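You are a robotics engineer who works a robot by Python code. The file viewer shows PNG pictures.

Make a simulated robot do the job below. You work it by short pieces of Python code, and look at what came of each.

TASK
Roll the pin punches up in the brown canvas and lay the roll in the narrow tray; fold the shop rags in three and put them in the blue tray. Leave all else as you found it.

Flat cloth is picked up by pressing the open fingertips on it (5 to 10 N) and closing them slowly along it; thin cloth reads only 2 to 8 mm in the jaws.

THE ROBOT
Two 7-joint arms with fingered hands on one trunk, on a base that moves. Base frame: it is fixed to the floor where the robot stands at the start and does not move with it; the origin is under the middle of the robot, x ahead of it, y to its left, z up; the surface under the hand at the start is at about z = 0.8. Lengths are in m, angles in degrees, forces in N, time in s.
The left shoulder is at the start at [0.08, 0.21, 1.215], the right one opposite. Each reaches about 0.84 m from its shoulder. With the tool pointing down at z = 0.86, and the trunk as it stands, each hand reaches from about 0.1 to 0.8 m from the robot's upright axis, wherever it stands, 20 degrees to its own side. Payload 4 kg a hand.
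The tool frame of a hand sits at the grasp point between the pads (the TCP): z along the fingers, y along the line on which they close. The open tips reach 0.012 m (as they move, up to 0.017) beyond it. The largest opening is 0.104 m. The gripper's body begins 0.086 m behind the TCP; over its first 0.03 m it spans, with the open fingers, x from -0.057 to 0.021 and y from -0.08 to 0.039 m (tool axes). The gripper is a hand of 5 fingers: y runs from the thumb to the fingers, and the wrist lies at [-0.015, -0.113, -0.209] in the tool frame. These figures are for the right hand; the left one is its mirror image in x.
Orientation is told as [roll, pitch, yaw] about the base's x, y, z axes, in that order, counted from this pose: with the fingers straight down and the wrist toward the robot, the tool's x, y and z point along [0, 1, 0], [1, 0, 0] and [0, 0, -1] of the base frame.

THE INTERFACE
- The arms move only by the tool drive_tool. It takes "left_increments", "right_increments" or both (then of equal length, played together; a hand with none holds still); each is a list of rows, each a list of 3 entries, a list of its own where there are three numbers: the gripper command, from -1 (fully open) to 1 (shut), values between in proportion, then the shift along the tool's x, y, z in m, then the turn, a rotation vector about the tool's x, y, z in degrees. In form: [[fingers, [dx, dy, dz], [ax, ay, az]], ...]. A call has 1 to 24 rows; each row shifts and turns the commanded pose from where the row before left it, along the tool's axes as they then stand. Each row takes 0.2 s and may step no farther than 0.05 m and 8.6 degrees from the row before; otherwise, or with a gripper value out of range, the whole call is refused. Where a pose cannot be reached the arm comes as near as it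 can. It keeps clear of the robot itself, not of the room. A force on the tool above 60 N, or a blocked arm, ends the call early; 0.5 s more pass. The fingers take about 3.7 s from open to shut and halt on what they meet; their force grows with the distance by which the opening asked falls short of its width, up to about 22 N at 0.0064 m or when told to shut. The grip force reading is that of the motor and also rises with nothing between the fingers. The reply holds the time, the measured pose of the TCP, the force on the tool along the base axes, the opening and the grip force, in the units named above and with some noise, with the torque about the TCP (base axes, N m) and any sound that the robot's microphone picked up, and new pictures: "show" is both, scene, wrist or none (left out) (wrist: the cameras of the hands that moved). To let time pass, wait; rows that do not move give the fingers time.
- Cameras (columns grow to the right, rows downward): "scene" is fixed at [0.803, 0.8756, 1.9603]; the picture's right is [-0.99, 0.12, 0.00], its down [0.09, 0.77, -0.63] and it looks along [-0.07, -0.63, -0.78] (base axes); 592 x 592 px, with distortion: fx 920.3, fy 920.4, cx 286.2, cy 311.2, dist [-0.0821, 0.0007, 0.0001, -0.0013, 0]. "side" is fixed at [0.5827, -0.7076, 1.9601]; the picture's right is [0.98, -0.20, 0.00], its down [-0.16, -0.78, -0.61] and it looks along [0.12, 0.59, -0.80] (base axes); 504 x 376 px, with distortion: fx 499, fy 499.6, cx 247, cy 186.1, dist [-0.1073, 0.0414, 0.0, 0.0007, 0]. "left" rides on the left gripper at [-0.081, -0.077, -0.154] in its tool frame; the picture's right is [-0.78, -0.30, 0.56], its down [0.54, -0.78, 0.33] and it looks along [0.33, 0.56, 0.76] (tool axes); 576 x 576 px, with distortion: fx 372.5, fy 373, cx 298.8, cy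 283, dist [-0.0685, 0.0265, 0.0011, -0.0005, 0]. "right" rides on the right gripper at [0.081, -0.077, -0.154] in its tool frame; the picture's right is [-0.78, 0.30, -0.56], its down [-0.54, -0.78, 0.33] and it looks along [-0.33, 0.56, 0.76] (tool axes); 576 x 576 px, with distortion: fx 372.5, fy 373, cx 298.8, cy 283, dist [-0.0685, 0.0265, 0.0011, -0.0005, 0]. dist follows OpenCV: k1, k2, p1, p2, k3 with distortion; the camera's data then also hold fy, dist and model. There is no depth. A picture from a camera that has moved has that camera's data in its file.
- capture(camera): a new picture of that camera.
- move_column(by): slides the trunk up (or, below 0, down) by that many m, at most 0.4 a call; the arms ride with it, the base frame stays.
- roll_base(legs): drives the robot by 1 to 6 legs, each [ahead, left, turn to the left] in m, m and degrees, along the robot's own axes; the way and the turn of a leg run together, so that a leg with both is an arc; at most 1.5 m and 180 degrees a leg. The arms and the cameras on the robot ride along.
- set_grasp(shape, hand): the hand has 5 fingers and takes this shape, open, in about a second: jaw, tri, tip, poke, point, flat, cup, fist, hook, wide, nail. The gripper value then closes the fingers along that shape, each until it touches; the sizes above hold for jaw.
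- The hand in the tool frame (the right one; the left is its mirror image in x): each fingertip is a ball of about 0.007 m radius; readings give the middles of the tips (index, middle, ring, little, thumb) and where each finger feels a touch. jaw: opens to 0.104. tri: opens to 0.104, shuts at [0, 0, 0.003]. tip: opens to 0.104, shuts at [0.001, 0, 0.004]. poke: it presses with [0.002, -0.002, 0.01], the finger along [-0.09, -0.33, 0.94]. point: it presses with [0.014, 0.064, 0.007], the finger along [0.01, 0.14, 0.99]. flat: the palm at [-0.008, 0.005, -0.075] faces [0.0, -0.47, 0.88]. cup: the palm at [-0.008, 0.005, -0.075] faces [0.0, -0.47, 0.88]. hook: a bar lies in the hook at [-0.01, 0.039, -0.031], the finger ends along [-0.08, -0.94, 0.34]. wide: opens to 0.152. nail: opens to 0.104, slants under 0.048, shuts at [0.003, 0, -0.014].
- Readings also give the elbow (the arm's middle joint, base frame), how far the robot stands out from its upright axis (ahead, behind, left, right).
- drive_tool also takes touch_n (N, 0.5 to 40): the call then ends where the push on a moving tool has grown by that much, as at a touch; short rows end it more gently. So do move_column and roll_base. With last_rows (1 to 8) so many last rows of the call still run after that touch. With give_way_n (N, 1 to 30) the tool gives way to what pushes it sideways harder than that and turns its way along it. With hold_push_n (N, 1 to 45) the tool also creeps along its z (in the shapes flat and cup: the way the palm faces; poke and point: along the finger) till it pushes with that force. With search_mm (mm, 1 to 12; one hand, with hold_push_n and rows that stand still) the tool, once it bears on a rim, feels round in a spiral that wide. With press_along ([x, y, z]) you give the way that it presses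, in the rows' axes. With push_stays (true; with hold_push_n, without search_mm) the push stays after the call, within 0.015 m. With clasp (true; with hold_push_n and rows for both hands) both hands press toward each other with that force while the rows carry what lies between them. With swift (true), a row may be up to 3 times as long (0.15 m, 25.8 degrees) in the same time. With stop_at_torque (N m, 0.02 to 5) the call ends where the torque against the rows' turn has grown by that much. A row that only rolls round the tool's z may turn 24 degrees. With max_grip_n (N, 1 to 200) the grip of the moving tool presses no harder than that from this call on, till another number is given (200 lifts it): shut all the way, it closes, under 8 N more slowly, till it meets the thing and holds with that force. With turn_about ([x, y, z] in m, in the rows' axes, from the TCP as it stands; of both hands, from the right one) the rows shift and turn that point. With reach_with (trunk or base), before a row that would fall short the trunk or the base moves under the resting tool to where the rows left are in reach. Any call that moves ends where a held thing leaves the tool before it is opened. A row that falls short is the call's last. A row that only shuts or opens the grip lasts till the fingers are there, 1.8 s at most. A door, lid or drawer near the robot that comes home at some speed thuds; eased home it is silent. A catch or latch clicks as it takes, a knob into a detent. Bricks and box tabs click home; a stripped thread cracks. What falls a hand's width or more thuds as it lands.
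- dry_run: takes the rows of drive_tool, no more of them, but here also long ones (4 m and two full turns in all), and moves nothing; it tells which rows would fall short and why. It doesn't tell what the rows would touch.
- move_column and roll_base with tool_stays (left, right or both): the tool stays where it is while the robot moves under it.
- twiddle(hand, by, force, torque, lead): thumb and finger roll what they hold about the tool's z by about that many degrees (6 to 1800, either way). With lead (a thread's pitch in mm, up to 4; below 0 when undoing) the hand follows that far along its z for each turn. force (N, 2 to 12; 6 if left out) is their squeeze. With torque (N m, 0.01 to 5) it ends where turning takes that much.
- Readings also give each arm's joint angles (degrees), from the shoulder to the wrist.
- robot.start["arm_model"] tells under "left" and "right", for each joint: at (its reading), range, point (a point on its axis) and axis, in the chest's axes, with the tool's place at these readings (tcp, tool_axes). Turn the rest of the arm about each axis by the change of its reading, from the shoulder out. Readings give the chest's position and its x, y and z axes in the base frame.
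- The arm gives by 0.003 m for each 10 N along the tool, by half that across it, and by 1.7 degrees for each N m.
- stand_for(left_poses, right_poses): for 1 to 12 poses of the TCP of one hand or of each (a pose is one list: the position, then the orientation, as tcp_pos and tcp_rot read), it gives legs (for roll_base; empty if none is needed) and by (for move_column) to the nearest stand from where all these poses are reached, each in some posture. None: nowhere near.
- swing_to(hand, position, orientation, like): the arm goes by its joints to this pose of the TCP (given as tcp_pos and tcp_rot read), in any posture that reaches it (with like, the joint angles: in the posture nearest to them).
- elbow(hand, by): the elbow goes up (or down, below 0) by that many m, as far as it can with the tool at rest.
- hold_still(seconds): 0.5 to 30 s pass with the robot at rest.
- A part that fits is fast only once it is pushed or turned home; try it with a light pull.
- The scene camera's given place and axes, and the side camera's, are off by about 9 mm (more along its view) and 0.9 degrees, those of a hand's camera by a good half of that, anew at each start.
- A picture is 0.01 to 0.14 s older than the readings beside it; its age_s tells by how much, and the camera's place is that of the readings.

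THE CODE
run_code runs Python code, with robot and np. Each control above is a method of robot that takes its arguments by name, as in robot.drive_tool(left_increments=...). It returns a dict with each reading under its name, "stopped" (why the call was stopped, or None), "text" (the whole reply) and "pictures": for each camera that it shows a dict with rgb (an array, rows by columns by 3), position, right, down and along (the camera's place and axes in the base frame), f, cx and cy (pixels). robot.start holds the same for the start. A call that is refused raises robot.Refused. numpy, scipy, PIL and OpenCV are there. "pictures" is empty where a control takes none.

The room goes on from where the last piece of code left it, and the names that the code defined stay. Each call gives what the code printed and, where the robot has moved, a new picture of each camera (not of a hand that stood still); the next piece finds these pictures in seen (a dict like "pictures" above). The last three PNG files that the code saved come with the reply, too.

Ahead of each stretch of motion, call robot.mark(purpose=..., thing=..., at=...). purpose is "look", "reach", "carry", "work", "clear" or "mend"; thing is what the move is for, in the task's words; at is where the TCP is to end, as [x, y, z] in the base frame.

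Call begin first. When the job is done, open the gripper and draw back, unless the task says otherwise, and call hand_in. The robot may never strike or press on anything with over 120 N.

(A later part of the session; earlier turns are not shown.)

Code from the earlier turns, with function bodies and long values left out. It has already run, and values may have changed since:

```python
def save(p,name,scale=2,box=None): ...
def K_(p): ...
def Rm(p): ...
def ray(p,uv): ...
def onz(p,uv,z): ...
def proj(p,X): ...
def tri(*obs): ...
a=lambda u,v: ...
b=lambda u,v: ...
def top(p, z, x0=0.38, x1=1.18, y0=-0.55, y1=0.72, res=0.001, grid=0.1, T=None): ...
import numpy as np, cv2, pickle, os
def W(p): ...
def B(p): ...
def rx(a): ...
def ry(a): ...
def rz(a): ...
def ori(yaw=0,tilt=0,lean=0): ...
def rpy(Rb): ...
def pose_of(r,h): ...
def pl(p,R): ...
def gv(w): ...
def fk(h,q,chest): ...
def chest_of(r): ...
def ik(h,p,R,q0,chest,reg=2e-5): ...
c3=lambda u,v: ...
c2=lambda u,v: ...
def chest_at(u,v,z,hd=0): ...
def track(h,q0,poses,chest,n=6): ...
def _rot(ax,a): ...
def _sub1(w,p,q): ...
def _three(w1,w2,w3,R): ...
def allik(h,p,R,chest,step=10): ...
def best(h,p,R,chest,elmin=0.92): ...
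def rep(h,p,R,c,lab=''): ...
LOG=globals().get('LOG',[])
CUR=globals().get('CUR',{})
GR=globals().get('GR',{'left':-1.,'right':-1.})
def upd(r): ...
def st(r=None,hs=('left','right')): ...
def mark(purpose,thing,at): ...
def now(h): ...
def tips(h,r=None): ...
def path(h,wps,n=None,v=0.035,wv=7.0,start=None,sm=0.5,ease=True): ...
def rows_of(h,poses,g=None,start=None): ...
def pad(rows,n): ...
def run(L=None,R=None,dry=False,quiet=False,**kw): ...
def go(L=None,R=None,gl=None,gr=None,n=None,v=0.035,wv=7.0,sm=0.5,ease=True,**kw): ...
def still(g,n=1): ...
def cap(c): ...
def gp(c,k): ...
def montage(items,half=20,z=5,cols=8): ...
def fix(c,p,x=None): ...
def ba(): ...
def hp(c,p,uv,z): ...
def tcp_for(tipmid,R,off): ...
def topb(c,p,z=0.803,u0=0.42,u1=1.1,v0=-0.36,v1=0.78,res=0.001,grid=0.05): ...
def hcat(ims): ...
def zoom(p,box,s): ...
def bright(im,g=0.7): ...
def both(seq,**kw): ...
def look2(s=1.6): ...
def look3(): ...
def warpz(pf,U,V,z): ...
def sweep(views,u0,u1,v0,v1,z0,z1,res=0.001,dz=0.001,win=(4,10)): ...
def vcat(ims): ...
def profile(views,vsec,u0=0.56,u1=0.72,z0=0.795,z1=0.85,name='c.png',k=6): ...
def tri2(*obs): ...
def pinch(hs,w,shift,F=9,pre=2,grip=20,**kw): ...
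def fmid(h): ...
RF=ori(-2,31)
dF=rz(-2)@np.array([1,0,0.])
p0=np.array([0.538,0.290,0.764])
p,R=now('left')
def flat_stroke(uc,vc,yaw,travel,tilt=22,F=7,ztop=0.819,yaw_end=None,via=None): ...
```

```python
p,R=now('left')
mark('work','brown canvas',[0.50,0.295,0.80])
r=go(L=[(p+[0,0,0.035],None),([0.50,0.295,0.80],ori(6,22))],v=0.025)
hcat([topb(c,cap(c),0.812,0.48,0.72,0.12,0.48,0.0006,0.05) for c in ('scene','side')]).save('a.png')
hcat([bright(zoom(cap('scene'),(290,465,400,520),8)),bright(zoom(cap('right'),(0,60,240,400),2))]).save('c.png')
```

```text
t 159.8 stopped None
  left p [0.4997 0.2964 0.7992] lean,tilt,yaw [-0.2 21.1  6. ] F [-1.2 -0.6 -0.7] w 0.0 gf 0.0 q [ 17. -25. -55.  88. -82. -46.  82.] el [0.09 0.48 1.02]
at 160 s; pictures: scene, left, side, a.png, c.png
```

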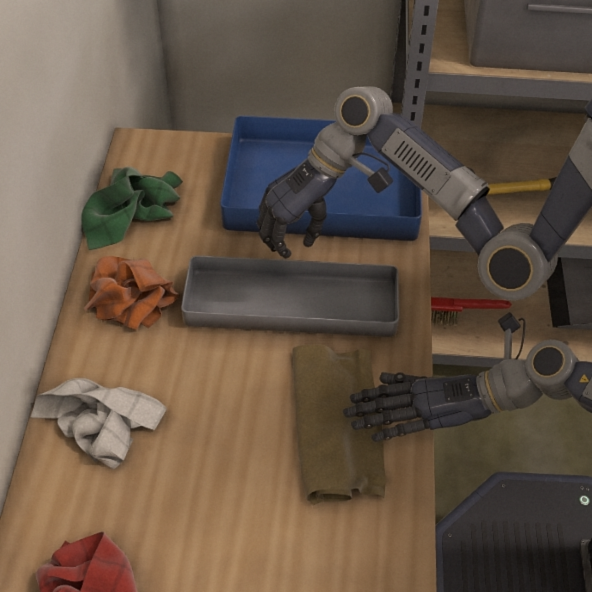

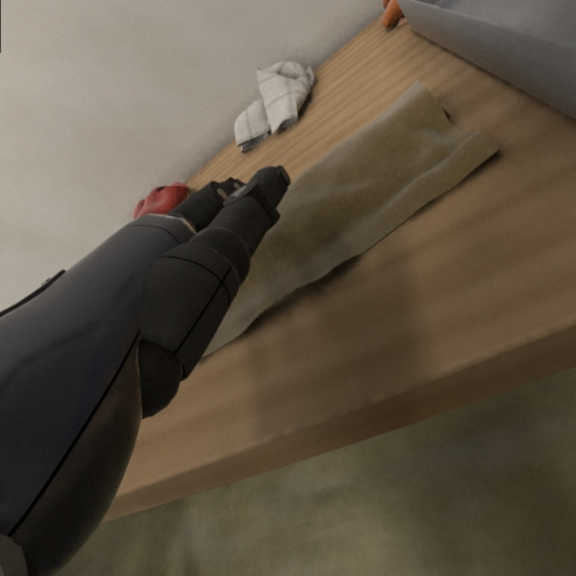

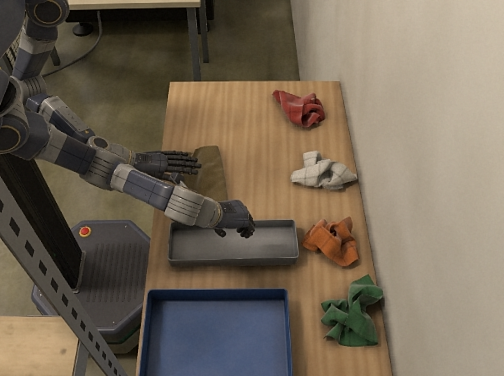

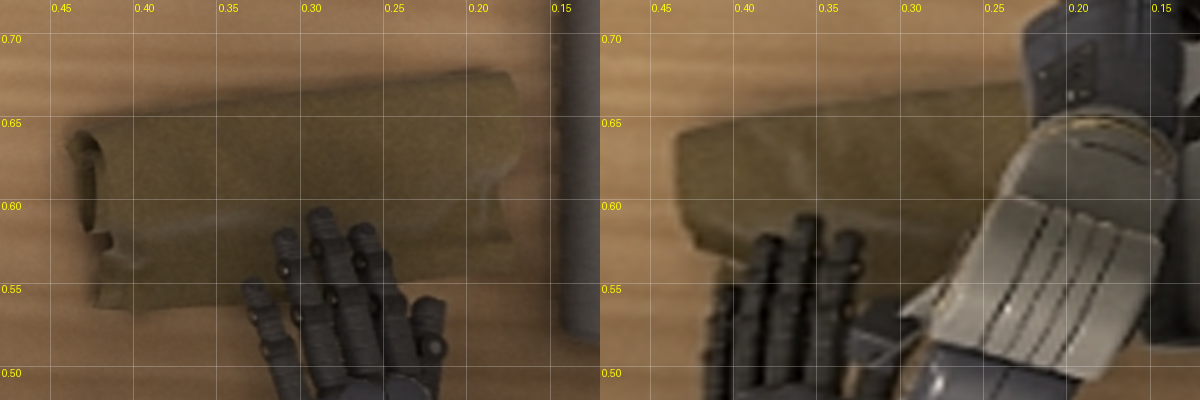

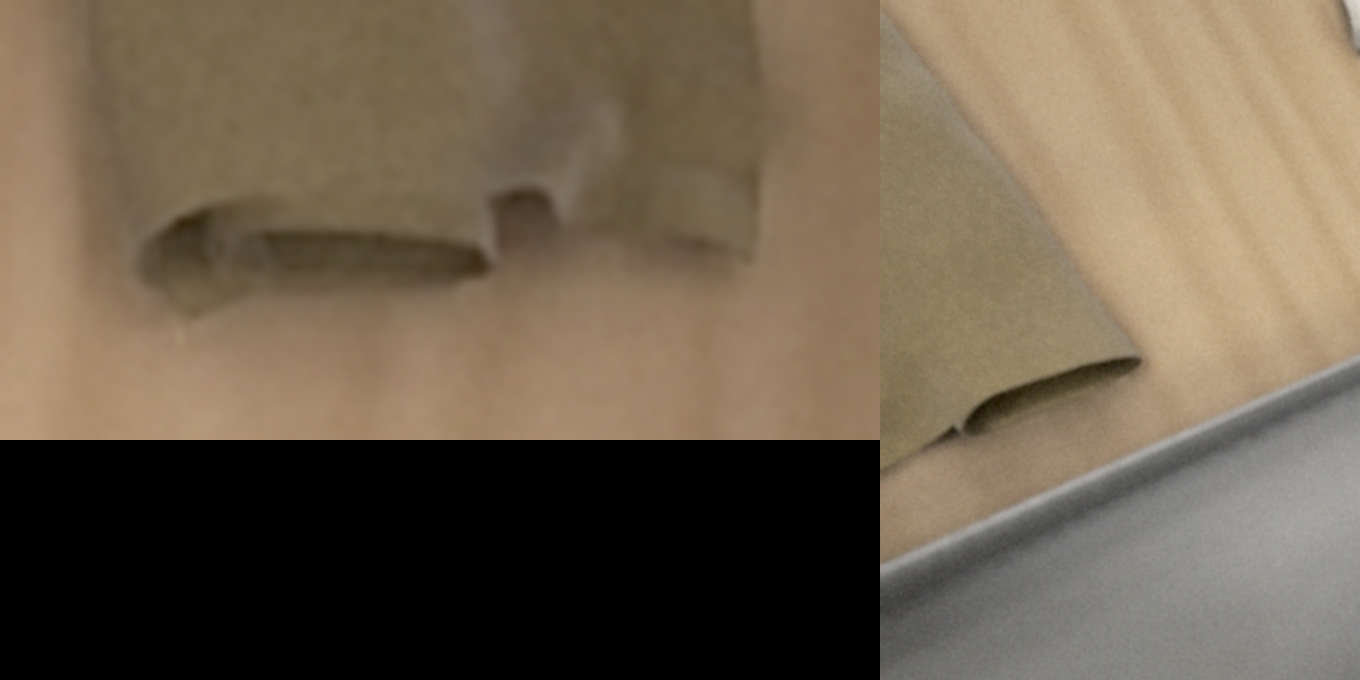

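```python
O=np.array([0.632,0.30,0]); YA=7
def loc(a,b,z): return O+rz(YA)@np.array([a,b,z])
RL=ori(YA-18,1); RR=ori(YA+15,1)
mark('mend','brown canvas',loc(-0.060,0.104,0.812))
r=go(L=[(loc(-0.09,0.05,0.845),ori(0,12))],R=[([0.63,0.13,0.90],ori(25,1))],v=0.03,quiet=True)
r=upd(robot.set_grasp(shape='jaw',hand='left')); GR['left']=-1
r=go(L=[(loc(-0.061,0.102,0.845),RL),(loc(-0.061,0.102,0.826),RL)],R=[(loc(-0.065,-0.084,0.86),RR),(loc(-0.065,-0.084,0.826),RR)],gl=gv(0.024),gr=gv(0.024),n=13)
print(tips('left')[[0,1,4]],tips('right')[[0,1,4]])
hcat([topb(c,cap(c),0.803,0.48,0.72,0.12,0.48,0.0007,0.05) for c in ('scene','left','right')]).save('a.png')
```

```text
t 165.0 stopped None
  left p [0.5584 0.3939 0.8255] lean,tilt,yaw [ -0.2   1.2 -10.7] F [-1.8  1.8  2.3] w 0.0219 gf 0.1 q [ 17. -12. -31. 104.  -7. -55.   2.] el [0.15 0.5  1.  ]
  right p [0.5766 0.2086 0.8263] lean,tilt,yaw [ 0.1  0.9 22.1] F [2.  1.2 1.6] w 0.0267 gf 0.1 q [-76. -10.  54. 100.   7. -56.   1.] el [0.2  0.03 0.99]
[[0.5768 0.3841 0.8219]
 [0.5795 0.4009 0.8218]
 [0.5391 0.3983 0.8218]] [[0.5924 0.2214 0.8231]
 [0.5986 0.2064 0.8224]
 [0.558  0.2014 0.8236]]
at 165 s; pictures: scene, right, left, side, a.png
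```

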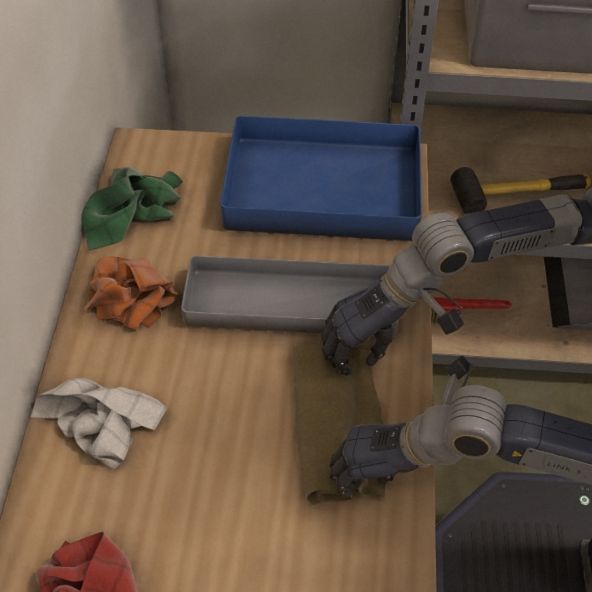

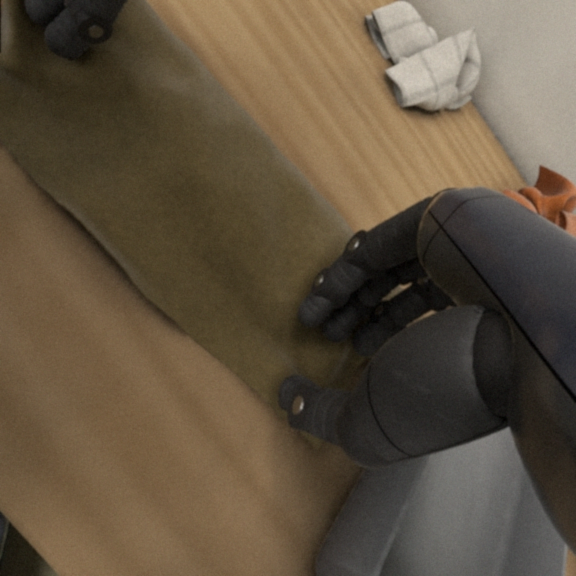

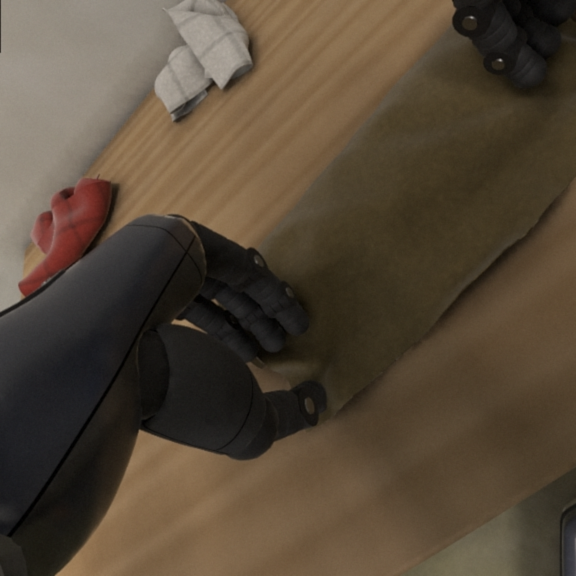

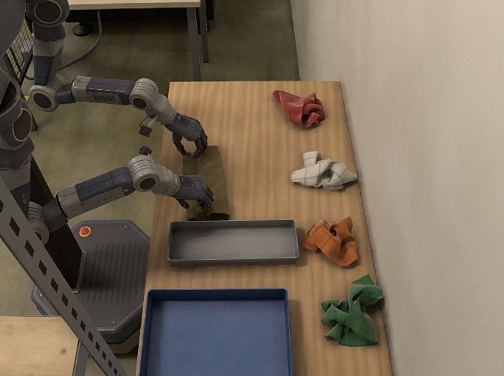

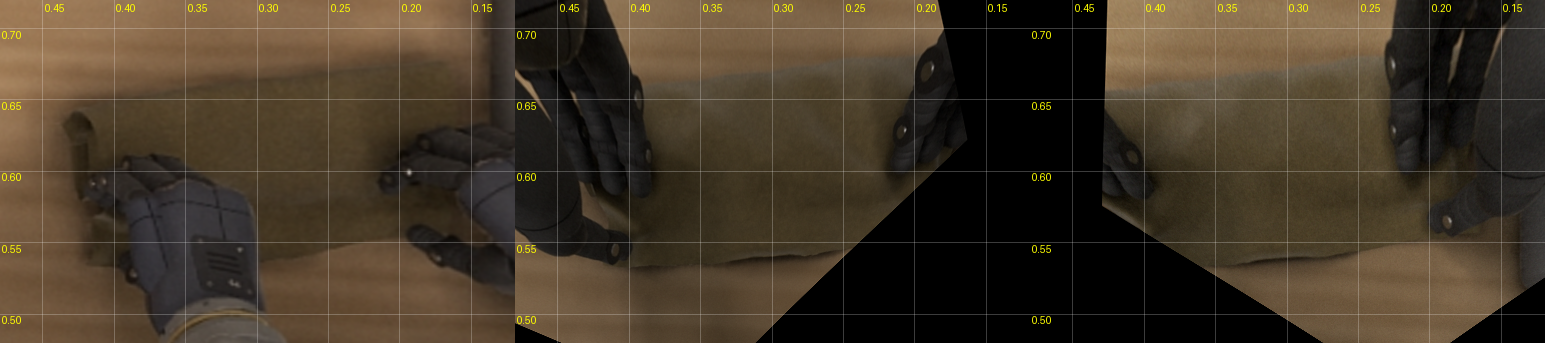

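```python
mark('mend','brown canvas',loc(-0.064,0.102,0.812))
r=go(L=[(loc(-0.064,0.103,0.8115),RL)],R=[(loc(-0.067,-0.084,0.8115),RR)],n=2,quiet=True)
r=pinch(['left','right'],0.024,[0.005,0.005],pre=3)
pL,_=now('left');pR,_=now('right')
r=go(L=[(pL+[0.004,0,0.025],None)],R=[(pR+[0.004,0,0.025],None)],n=3)
look2()
```

```text
t 168.5 stopped None
  left p [0.5595 0.3936 0.8133] lean,tilt,yaw [  0.3   1.  -11.3] F [-5.1  0.7 10.5] w 0.0 gf 13.7 q [ 17. -11. -31. 101.  -7. -53.   2.] el [0.16 0.5  0.99]
  right p [0.5795 0.211  0.8107] lean,tilt,yaw [ 0.2  1.4 22.1] F [-2.1 -1.5  9.2] w 0.0046 gf 19.7 q [-76.  -9.  54.  97.   7. -53.   1.] el [0.2  0.03 0.99]
  > left_touch: [-, -, -, -, [-0.0032, -0.0123, 0.012]]
t 169.8 stopped stopped in row 3 (right hand): the held thing left the tool; the commanded pose is now the measured one
  left p [0.5644 0.3938 0.8345] lean,tilt,yaw [  0.3   0.9 -11.3] F [-3.6  3.2 -0.1] w 0.0 gf 20.2 q [ 17. -10. -31. 104.  -7. -58.   3.] el [0.16 0.5  0.99]
  right p [0.5841 0.2104 0.8301] lean,tilt,yaw [ 0.1  0.9 22.1] F [ 2.2  1.7 -0.1] w 0.0 gf 20.4 q [-75.  -7.  55. 100.   7. -58.  -2.] el [0.2  0.05 0.99]
  > stopped in row 3 (right hand): the held thing left the tool; the commanded pose is now the measured one
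at 171 s; pictures: scene, right, left, side, a.png
```

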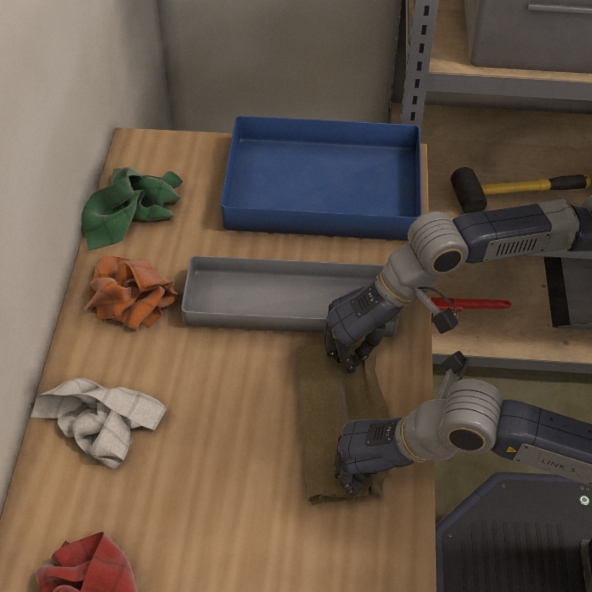

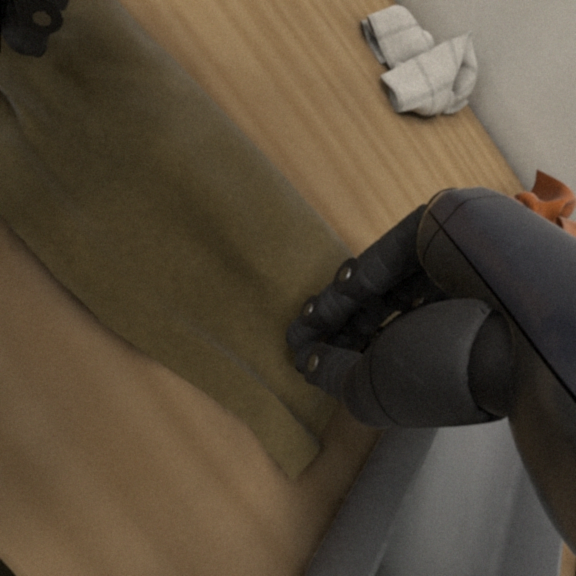

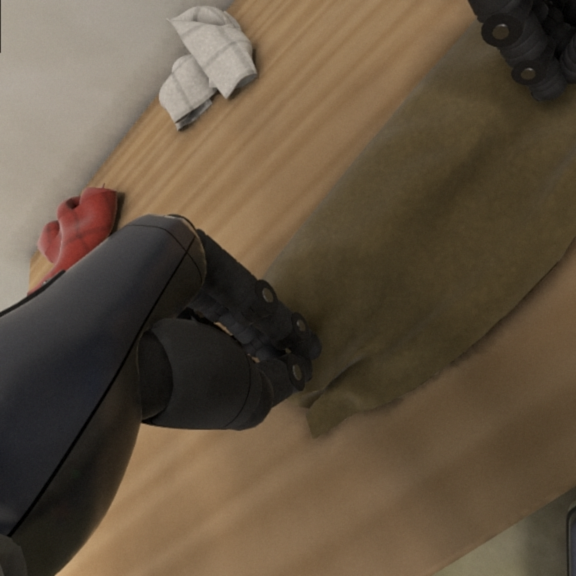

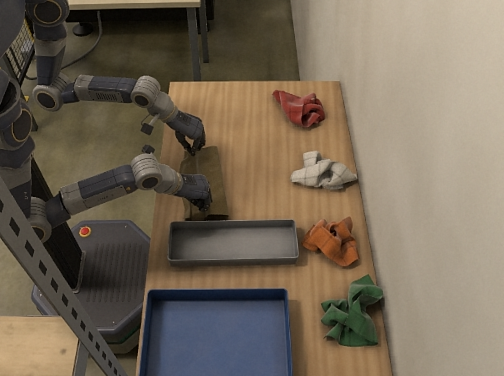

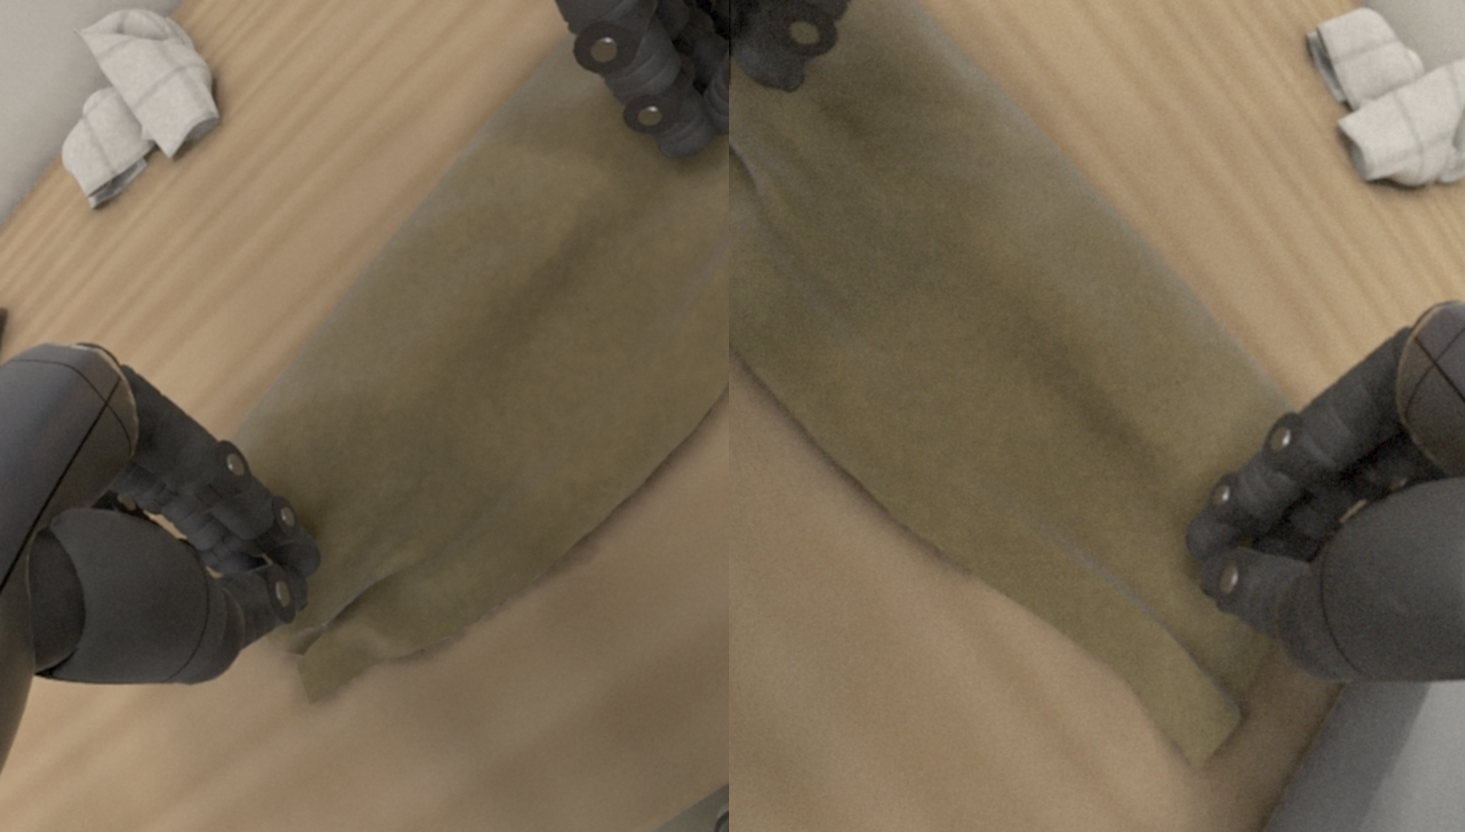

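```python
hcat([topb(c,seen[c],0.803,0.48,0.72,0.12,0.48,0.0007,0.05) for c in ('scene','left','right')]).save('a.png')
profile([('left',seen['left']),('right',seen['right'])],[0.265,0.30,0.335],0.52,0.68,0.795,0.84,k=5)
for r in LOG[-3:]: print(r['time_s'],tips('left',r)[[0,1,4]].round(4).tolist(),tips('right',r)[[0,1,4]].round(4).tolist())
```

```text
165.9 [[0.5744, 0.3844, 0.809], [0.5774, 0.4012, 0.809], [0.5376, 0.398, 0.8092]] [[0.5919, 0.2212, 0.8091], [0.5966, 0.2056, 0.8086], [0.5579, 0.2004, 0.8103]]
168.5 [[0.5575, 0.3872, 0.8104], [0.5627, 0.4043, 0.8084], [0.5506, 0.397, 0.8088]] [[0.583, 0.2174, 0.808], [0.5892, 0.2032, 0.8098], [0.5803, 0.2107, 0.8125]]
169.8 [[0.5617, 0.3872, 0.8316], [0.5658, 0.4064, 0.8319], [0.5635, 0.3966, 0.8327]] [[0.5834, 0.2192, 0.8262], [0.5888, 0.1992, 0.8243], [0.5855, 0.2092, 0.828]]
at 171 s; pictures: a.png, c.png
```

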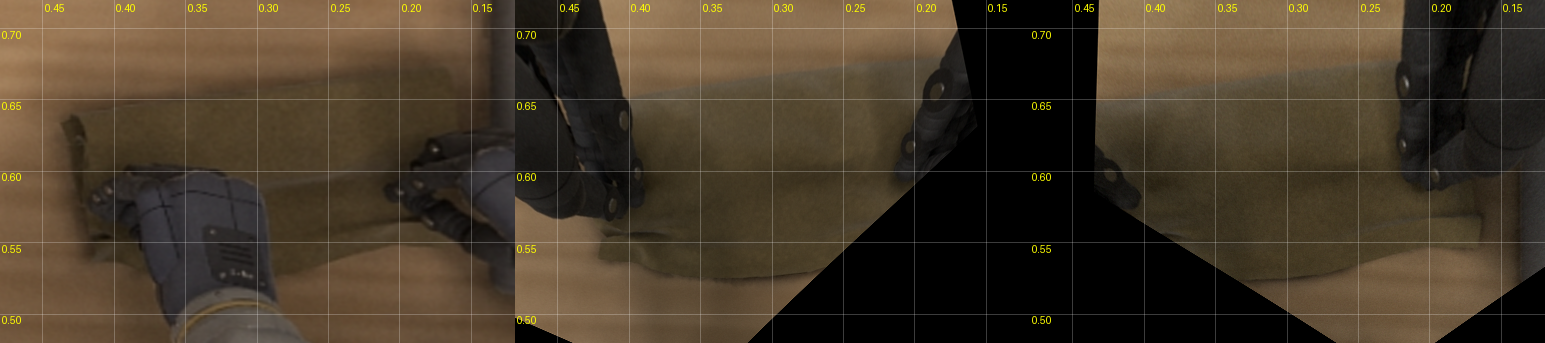

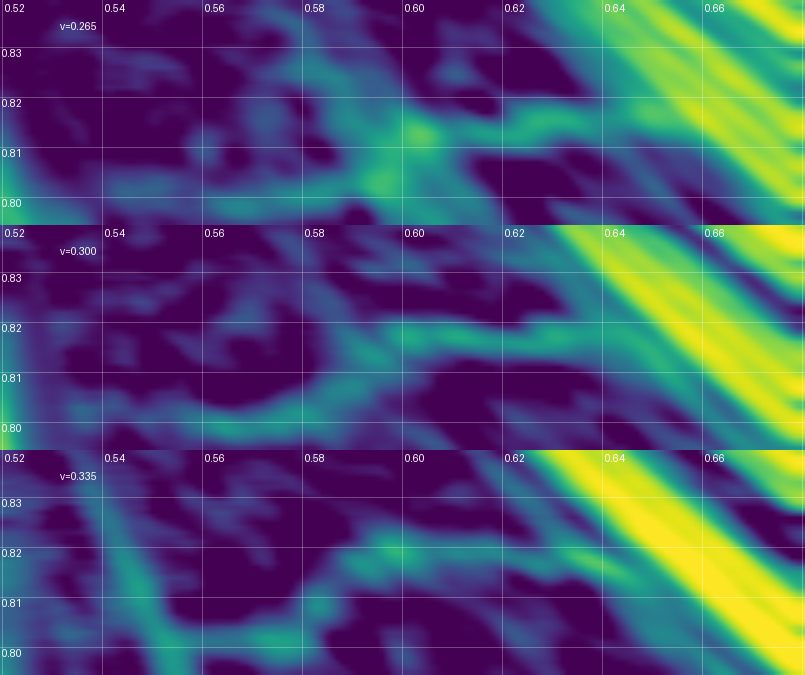

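```python
pL,RL=now('left');pR,RR=now('right'); dB=rz(YA)@np.array([-1,0,0.])
mark('mend','brown canvas',[0.52,0.39,0.812])
aL=np.array([0.558,0.392,0.8125]); aR=np.array([0.578,0.212,0.8125])
r=go(L=[(aL,ori(YA-18,-1))],R=[(aR,ori(YA+15,-1))],n=3,quiet=True)
Lr=still(1,1)+rows_of('left',path('left',[(now('left')[0]+dB*0.04,None)],n=5));Rr=still(1,1)+rows_of('right',path('right',[(now('right')[0]+dB*0.04,None)],n=5))
r=run(Lr,Rr,hold_push_n=6)
pL,_=now('left');pR,_=now('right')
r=go(L=[(pL+[0,0,0.012],None),(pL+[0.008,0,0.02],ori(YA-18,2.5))],R=[(pR+[0,0,0.012],None),(pR+[0.008,0,0.02],ori(YA+15,2.5))],gl=[1,1]+[gv(0.034)]*6,gr=[1,1]+[gv(0.034)]*6,n=8)
print(tips('left')[[0,1,4]],tips('right')[[0,1,4]])
hcat([topb(c,cap(c),0.803,0.45,0.69,0.12,0.48,0.0007,0.05) for c in ('scene','left','right')]).save('a.png')
```

```text
t 174.0 stopped None
  left p [0.5204 0.3866 0.8128] lean,tilt,yaw [  0.   -0.6 -10.8] F [1.  0.8 5.7] w 0.0 gf 19.5 q [ 15. -18. -30. 106. -11. -53.   3.] el [0.12 0.49 1.01]
  right p [0.5391 0.2067 0.8131] lean,tilt,yaw [-0.2 -0.8 22.1] F [5.5 0.5 5.5] w 0.0 gf 20.2 q [-74. -18.  43. 103.   5. -55.  12.] el [ 0.19 -0.01  1.  ]
t 176.3 stopped None
  left p [0.5267 0.3867 0.8303] lean,tilt,yaw [ -0.2   2.1 -11.2] F [-1.8  1.2  0.4] w 0.0335 gf 0.0 q [ 15. -19. -29. 108. -10. -52.   2.] el [0.12 0.49 1.01]
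  right p [0.5461 0.2066 0.8314] lean,tilt,yaw [ 0.   2.2 22.2] F [ 0.  -1.7 -1.2] w 0.0311 gf 0.0 q [-73. -19.  43. 106.   5. -54.  12.] el [ 0.19 -0.01  1.01]
[[0.5496 0.3755 0.827 ]
 [0.5533 0.3927 0.8269]
 [0.5024 0.3916 0.8262]] [[0.5662 0.2212 0.8285]
 [0.5728 0.2046 0.8286]
 [0.5245 0.1969 0.828 ]]
at 176 s; pictures: scene, right, left, side, a.png
```

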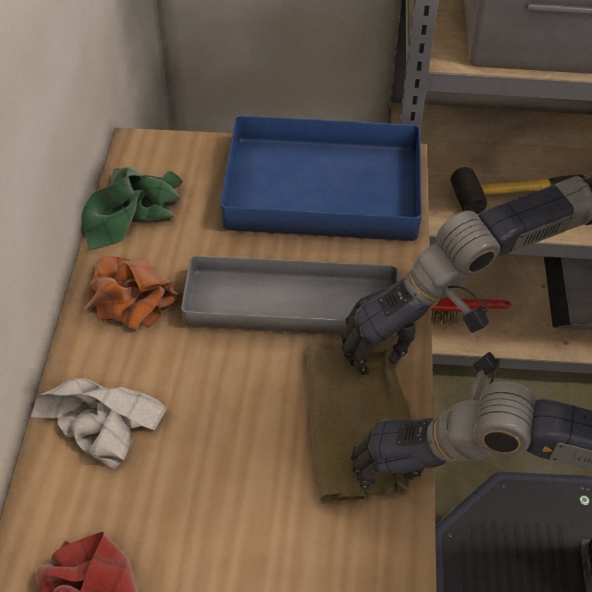

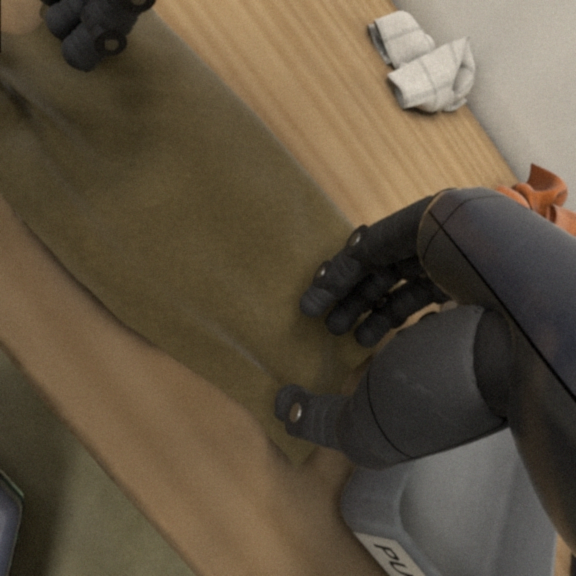

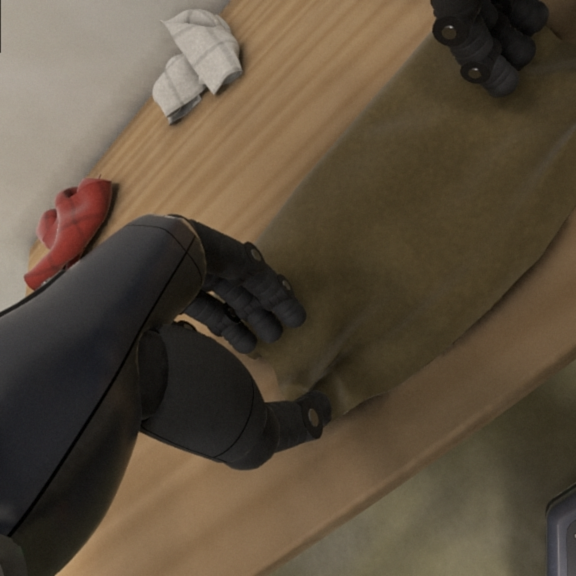

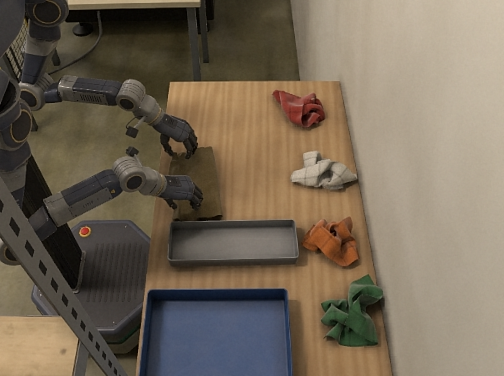

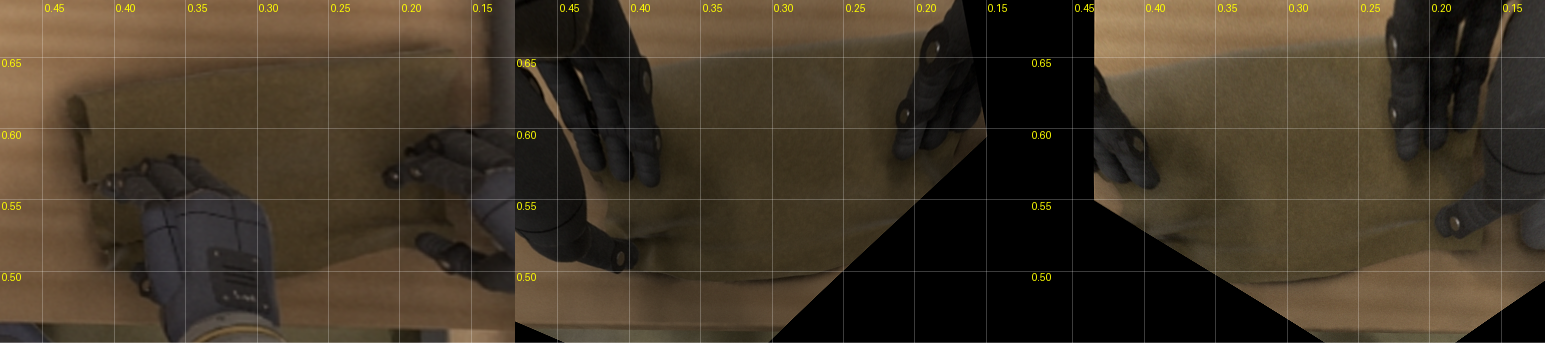

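```python
RL=ori(YA-18,2.2); RR=ori(YA+15,2.2)
mark('mend','brown canvas',[0.529,0.386,0.812])
r=go(L=[([0.529,0.385,0.8115],RL)],R=[([0.542,0.207,0.8115],RR)],n=3,quiet=True)
r=run(still(gv(0.034),3),still(gv(0.034),3),hold_push_n=8); print(tips('left')[[0,1,4]],tips('right')[[0,1,4]])
rows=[[1.0,[0,0.0025,0],[0,0,0]]]*5+still(1,2)
r=run(rows,rows,hold_push_n=8,max_grip_n=20)
look2()
```

```text
t 178.1 stopped None
  left p [0.5285 0.3848 0.8131] lean,tilt,yaw [  0.3   1.9 -11.1] F [-2.7  0.7  7.4] w 0.034 gf 0.1 q [ 15. -18. -30. 105. -11. -50.   3.] el [0.12 0.49 1.01]
  right p [0.542  0.2077 0.8129] lean,tilt,yaw [ 0.   2.2 21.7] F [3.5 1.7 6.8] w 0.0346 gf 0.0 q [-72. -20.  41. 103.   4. -50.  14.] el [ 0.18 -0.02  1.01]
  > right_touch: [-, -, -, -, [0.003, -0.0274, 0.0126]]
[[0.5515 0.3737 0.8097]
 [0.5551 0.3909 0.8097]
 [0.5043 0.3897 0.8091]] [[0.5623 0.2221 0.81  ]
 [0.5688 0.2055 0.8101]
 [0.5197 0.1989 0.8091]]
t 180.0 stopped None
  left p [0.5409 0.3826 0.8132] lean,tilt,yaw [  0.2   2.  -11.1] F [-1.9 -0.9  7.2] w 0.0 gf 19.6 q [ 15. -16. -31. 103. -11. -51.   4.] el [0.13 0.49 1.  ]
  right p [0.5529 0.2125 0.8131] lean,tilt,yaw [ 0.1  2.2 21.6] F [ 0.4 -2.3  7.4] w 0.0 gf 19.8 q [-72. -16.  43. 102.   4. -51.  11.] el [ 0.19 -0.    1.  ]
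  > left_touch: [-, -, -, -, [-0.0009, -0.0108, 0.0126]]
at 181 s; pictures: scene, right, left, side, a.png
```

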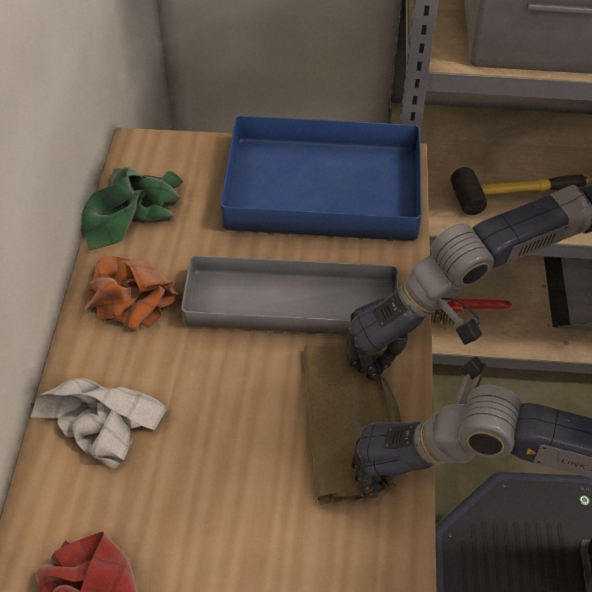

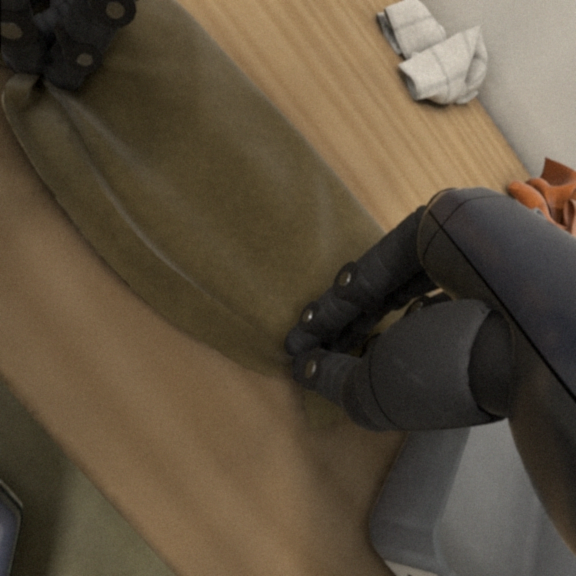

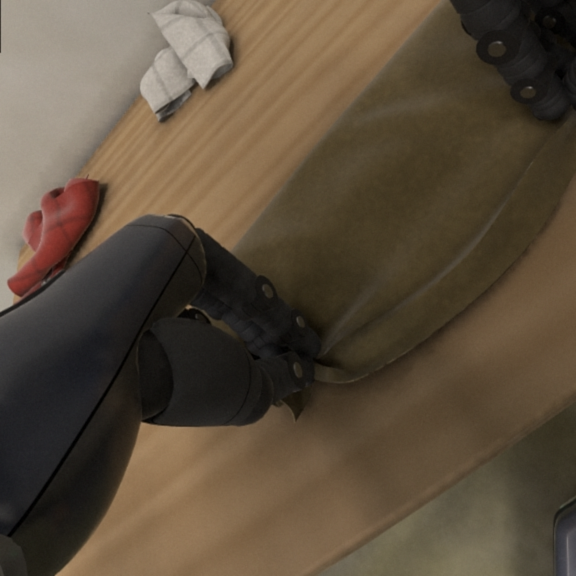

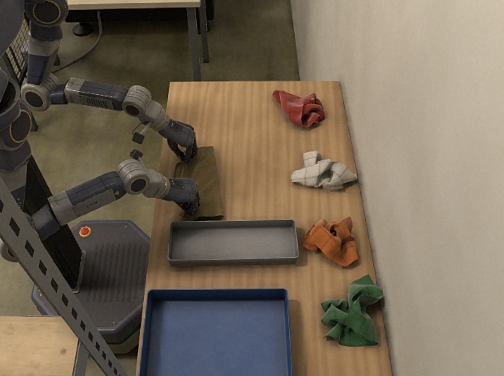

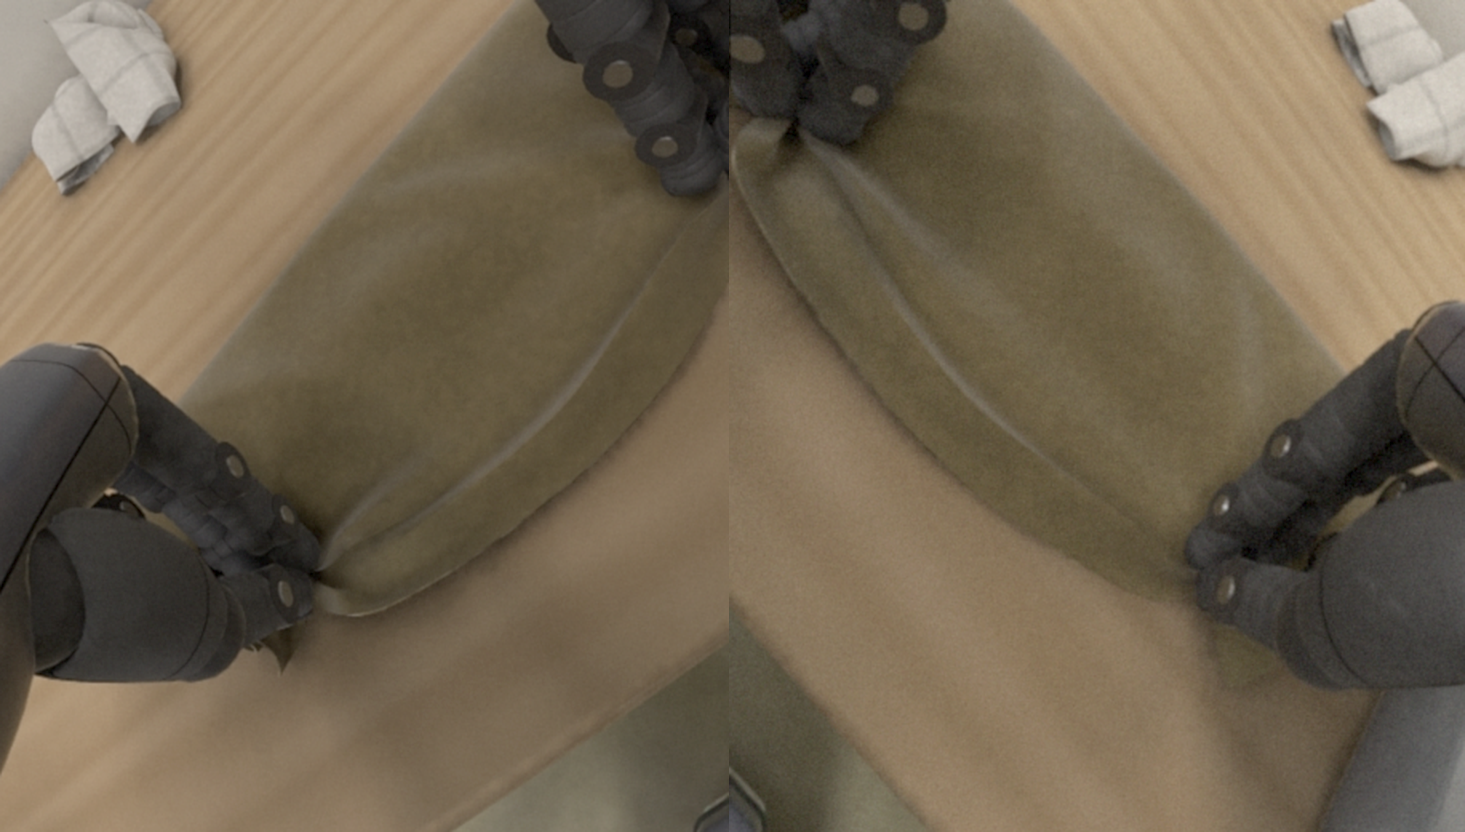

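```python
def both2(seq,bl=0.094,br=-0.077,da=0.005,**kw):
    return go(L=[(loc(a+da,bl,z),ori(YA-18,t)) for a,z,t in seq],R=[(loc(a-da,br,z),ori(YA+15,t)) for a,z,t in seq],**kw)
mark('mend','brown canvas',loc(0.02,0.094,0.935))
r=both2([(-0.078,0.84,2),(-0.045,0.885,2),(0.0,0.908,1),(0.02,0.92,0),(0.016,0.937,0)],v=0.016)
look2(); look3()
```

```text
t 183.7 stopped None
  left p [0.6404 0.3964 0.9349] lean,tilt,yaw [ -0.1   0.4 -10.7] F [ 0.3 -0.3 -0.9] w 0.0 gf 3.1 q [ 13.  16. -32. 104.   2. -80.  10.] el [0.29 0.53 0.99]
  right p [0.6524 0.2246 0.9357] lean,tilt,yaw [-0.1  0.1 22.2] F [ 0.9  1.1 -1.7] w 0.0 gf 19.9 q [-56.  26.  55. 100.  -7. -80. -25.] el [0.28 0.2  1.01]
at 186 s; pictures: scene, right, left, side, a.png, b.png
```

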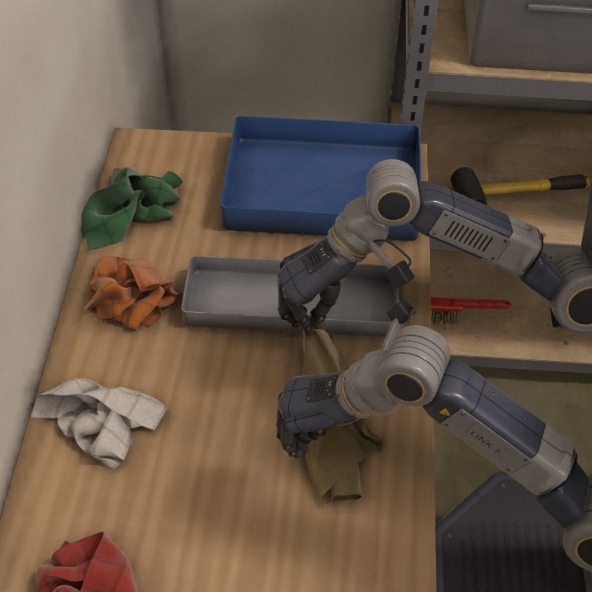

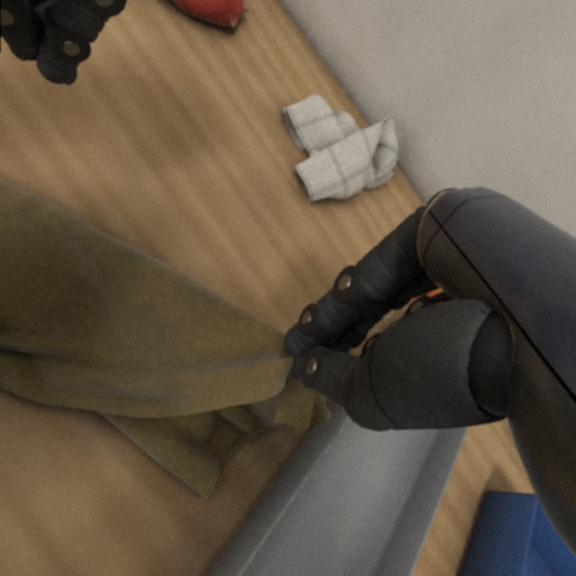

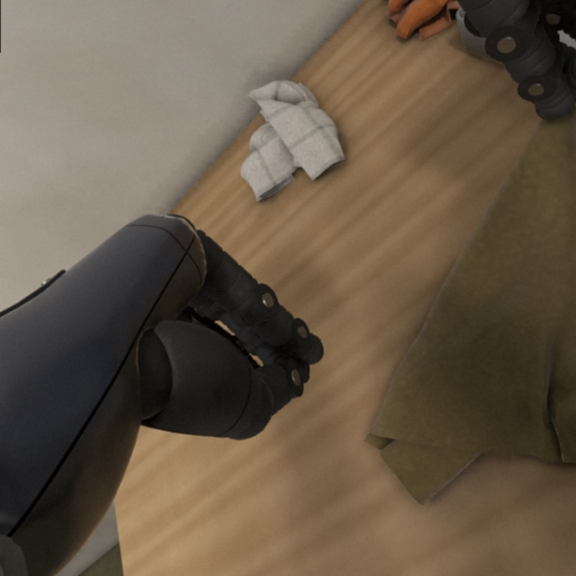

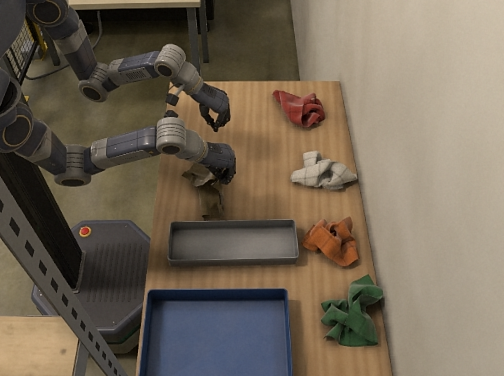

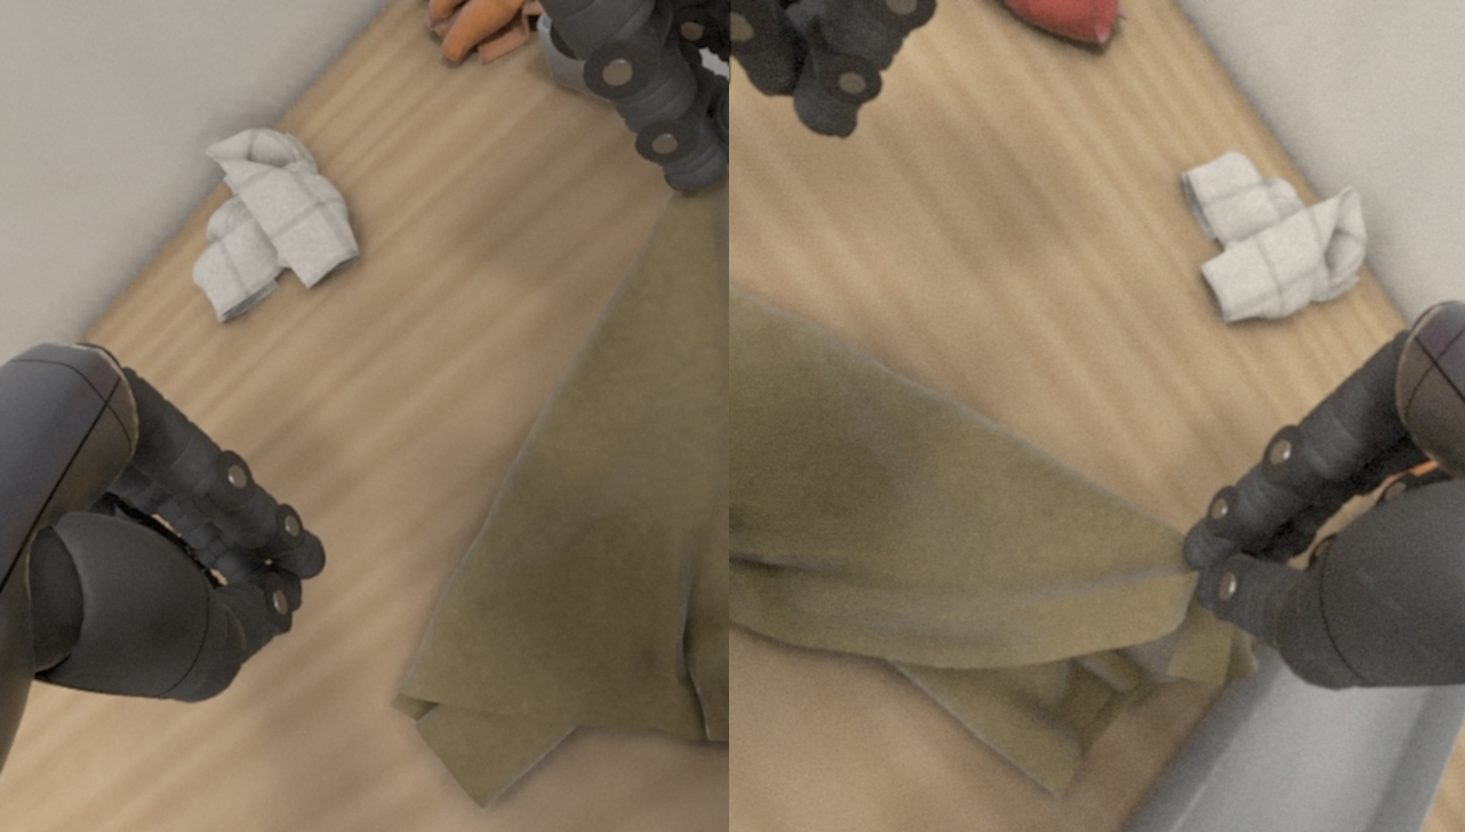

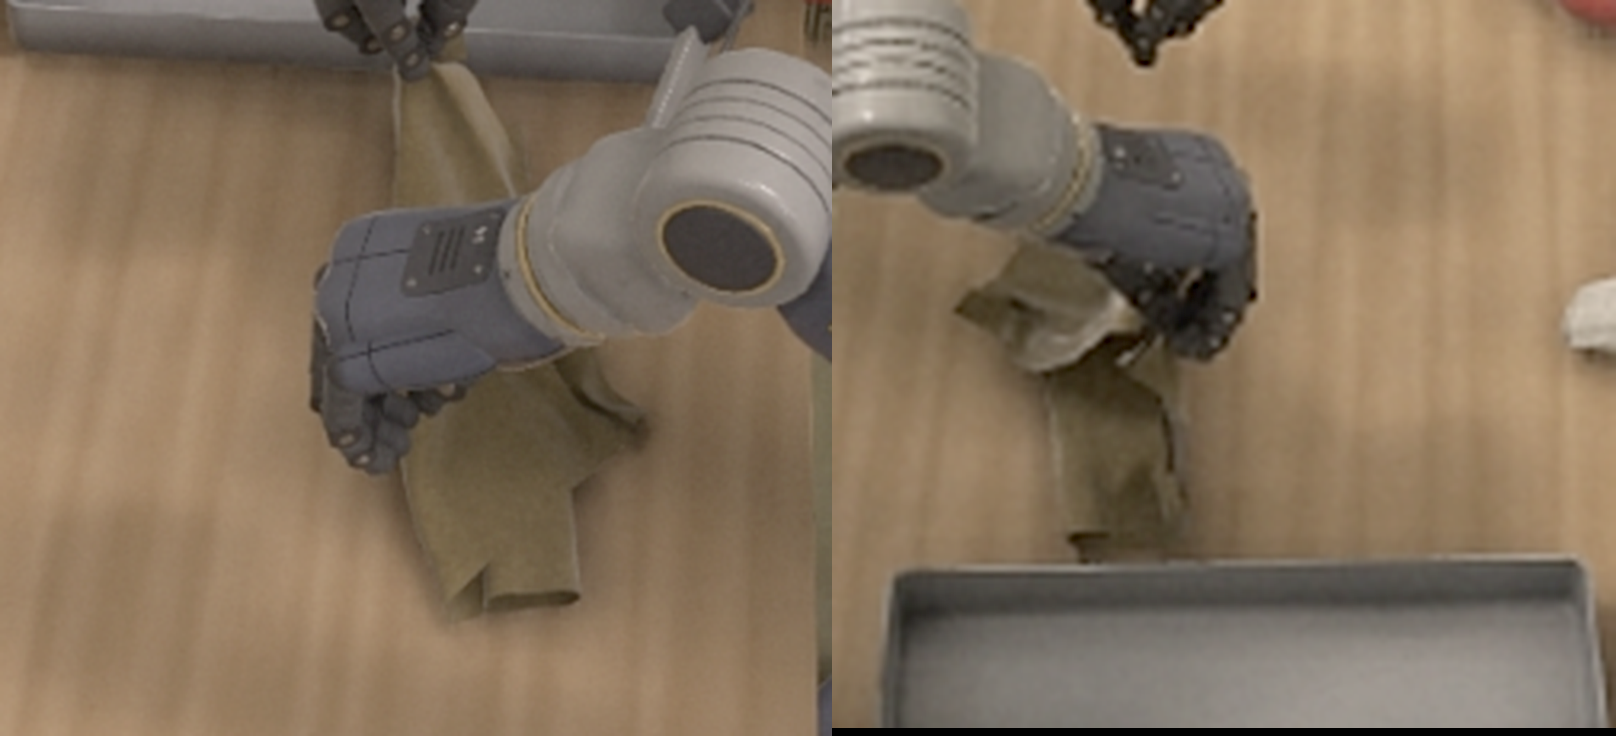

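```python
print(hp('scene',seen['scene'],(381,444),0.805))
mark('mend','brown canvas',[0.55,0.36,0.865])
r=go(L=[([0.58,0.40,0.90],ori(-30,2)),([0.545,0.37,0.865],ori(-40,2))],gl=gv(0.045),n=9)
hcat([topb(c,cap(c),0.805,0.47,0.69,0.12,0.48,0.0007,0.05) for c in ('scene','left','right')]).save('b.png'); look2()
```

```text
[0.5389 0.3354 0.805 ]
t 189.5 stopped None
  left p [0.5452 0.3706 0.865 ] lean,tilt,yaw [  0.    1.8 -40.3] F [-2.1  1.5  3. ] w 0.0459 gf 0.1 q [ 20.  -7. -29. 108.  17. -69. -34.] el [0.18 0.5  0.99]
at 191 s; pictures: scene, left, side, b.png, a.png
```

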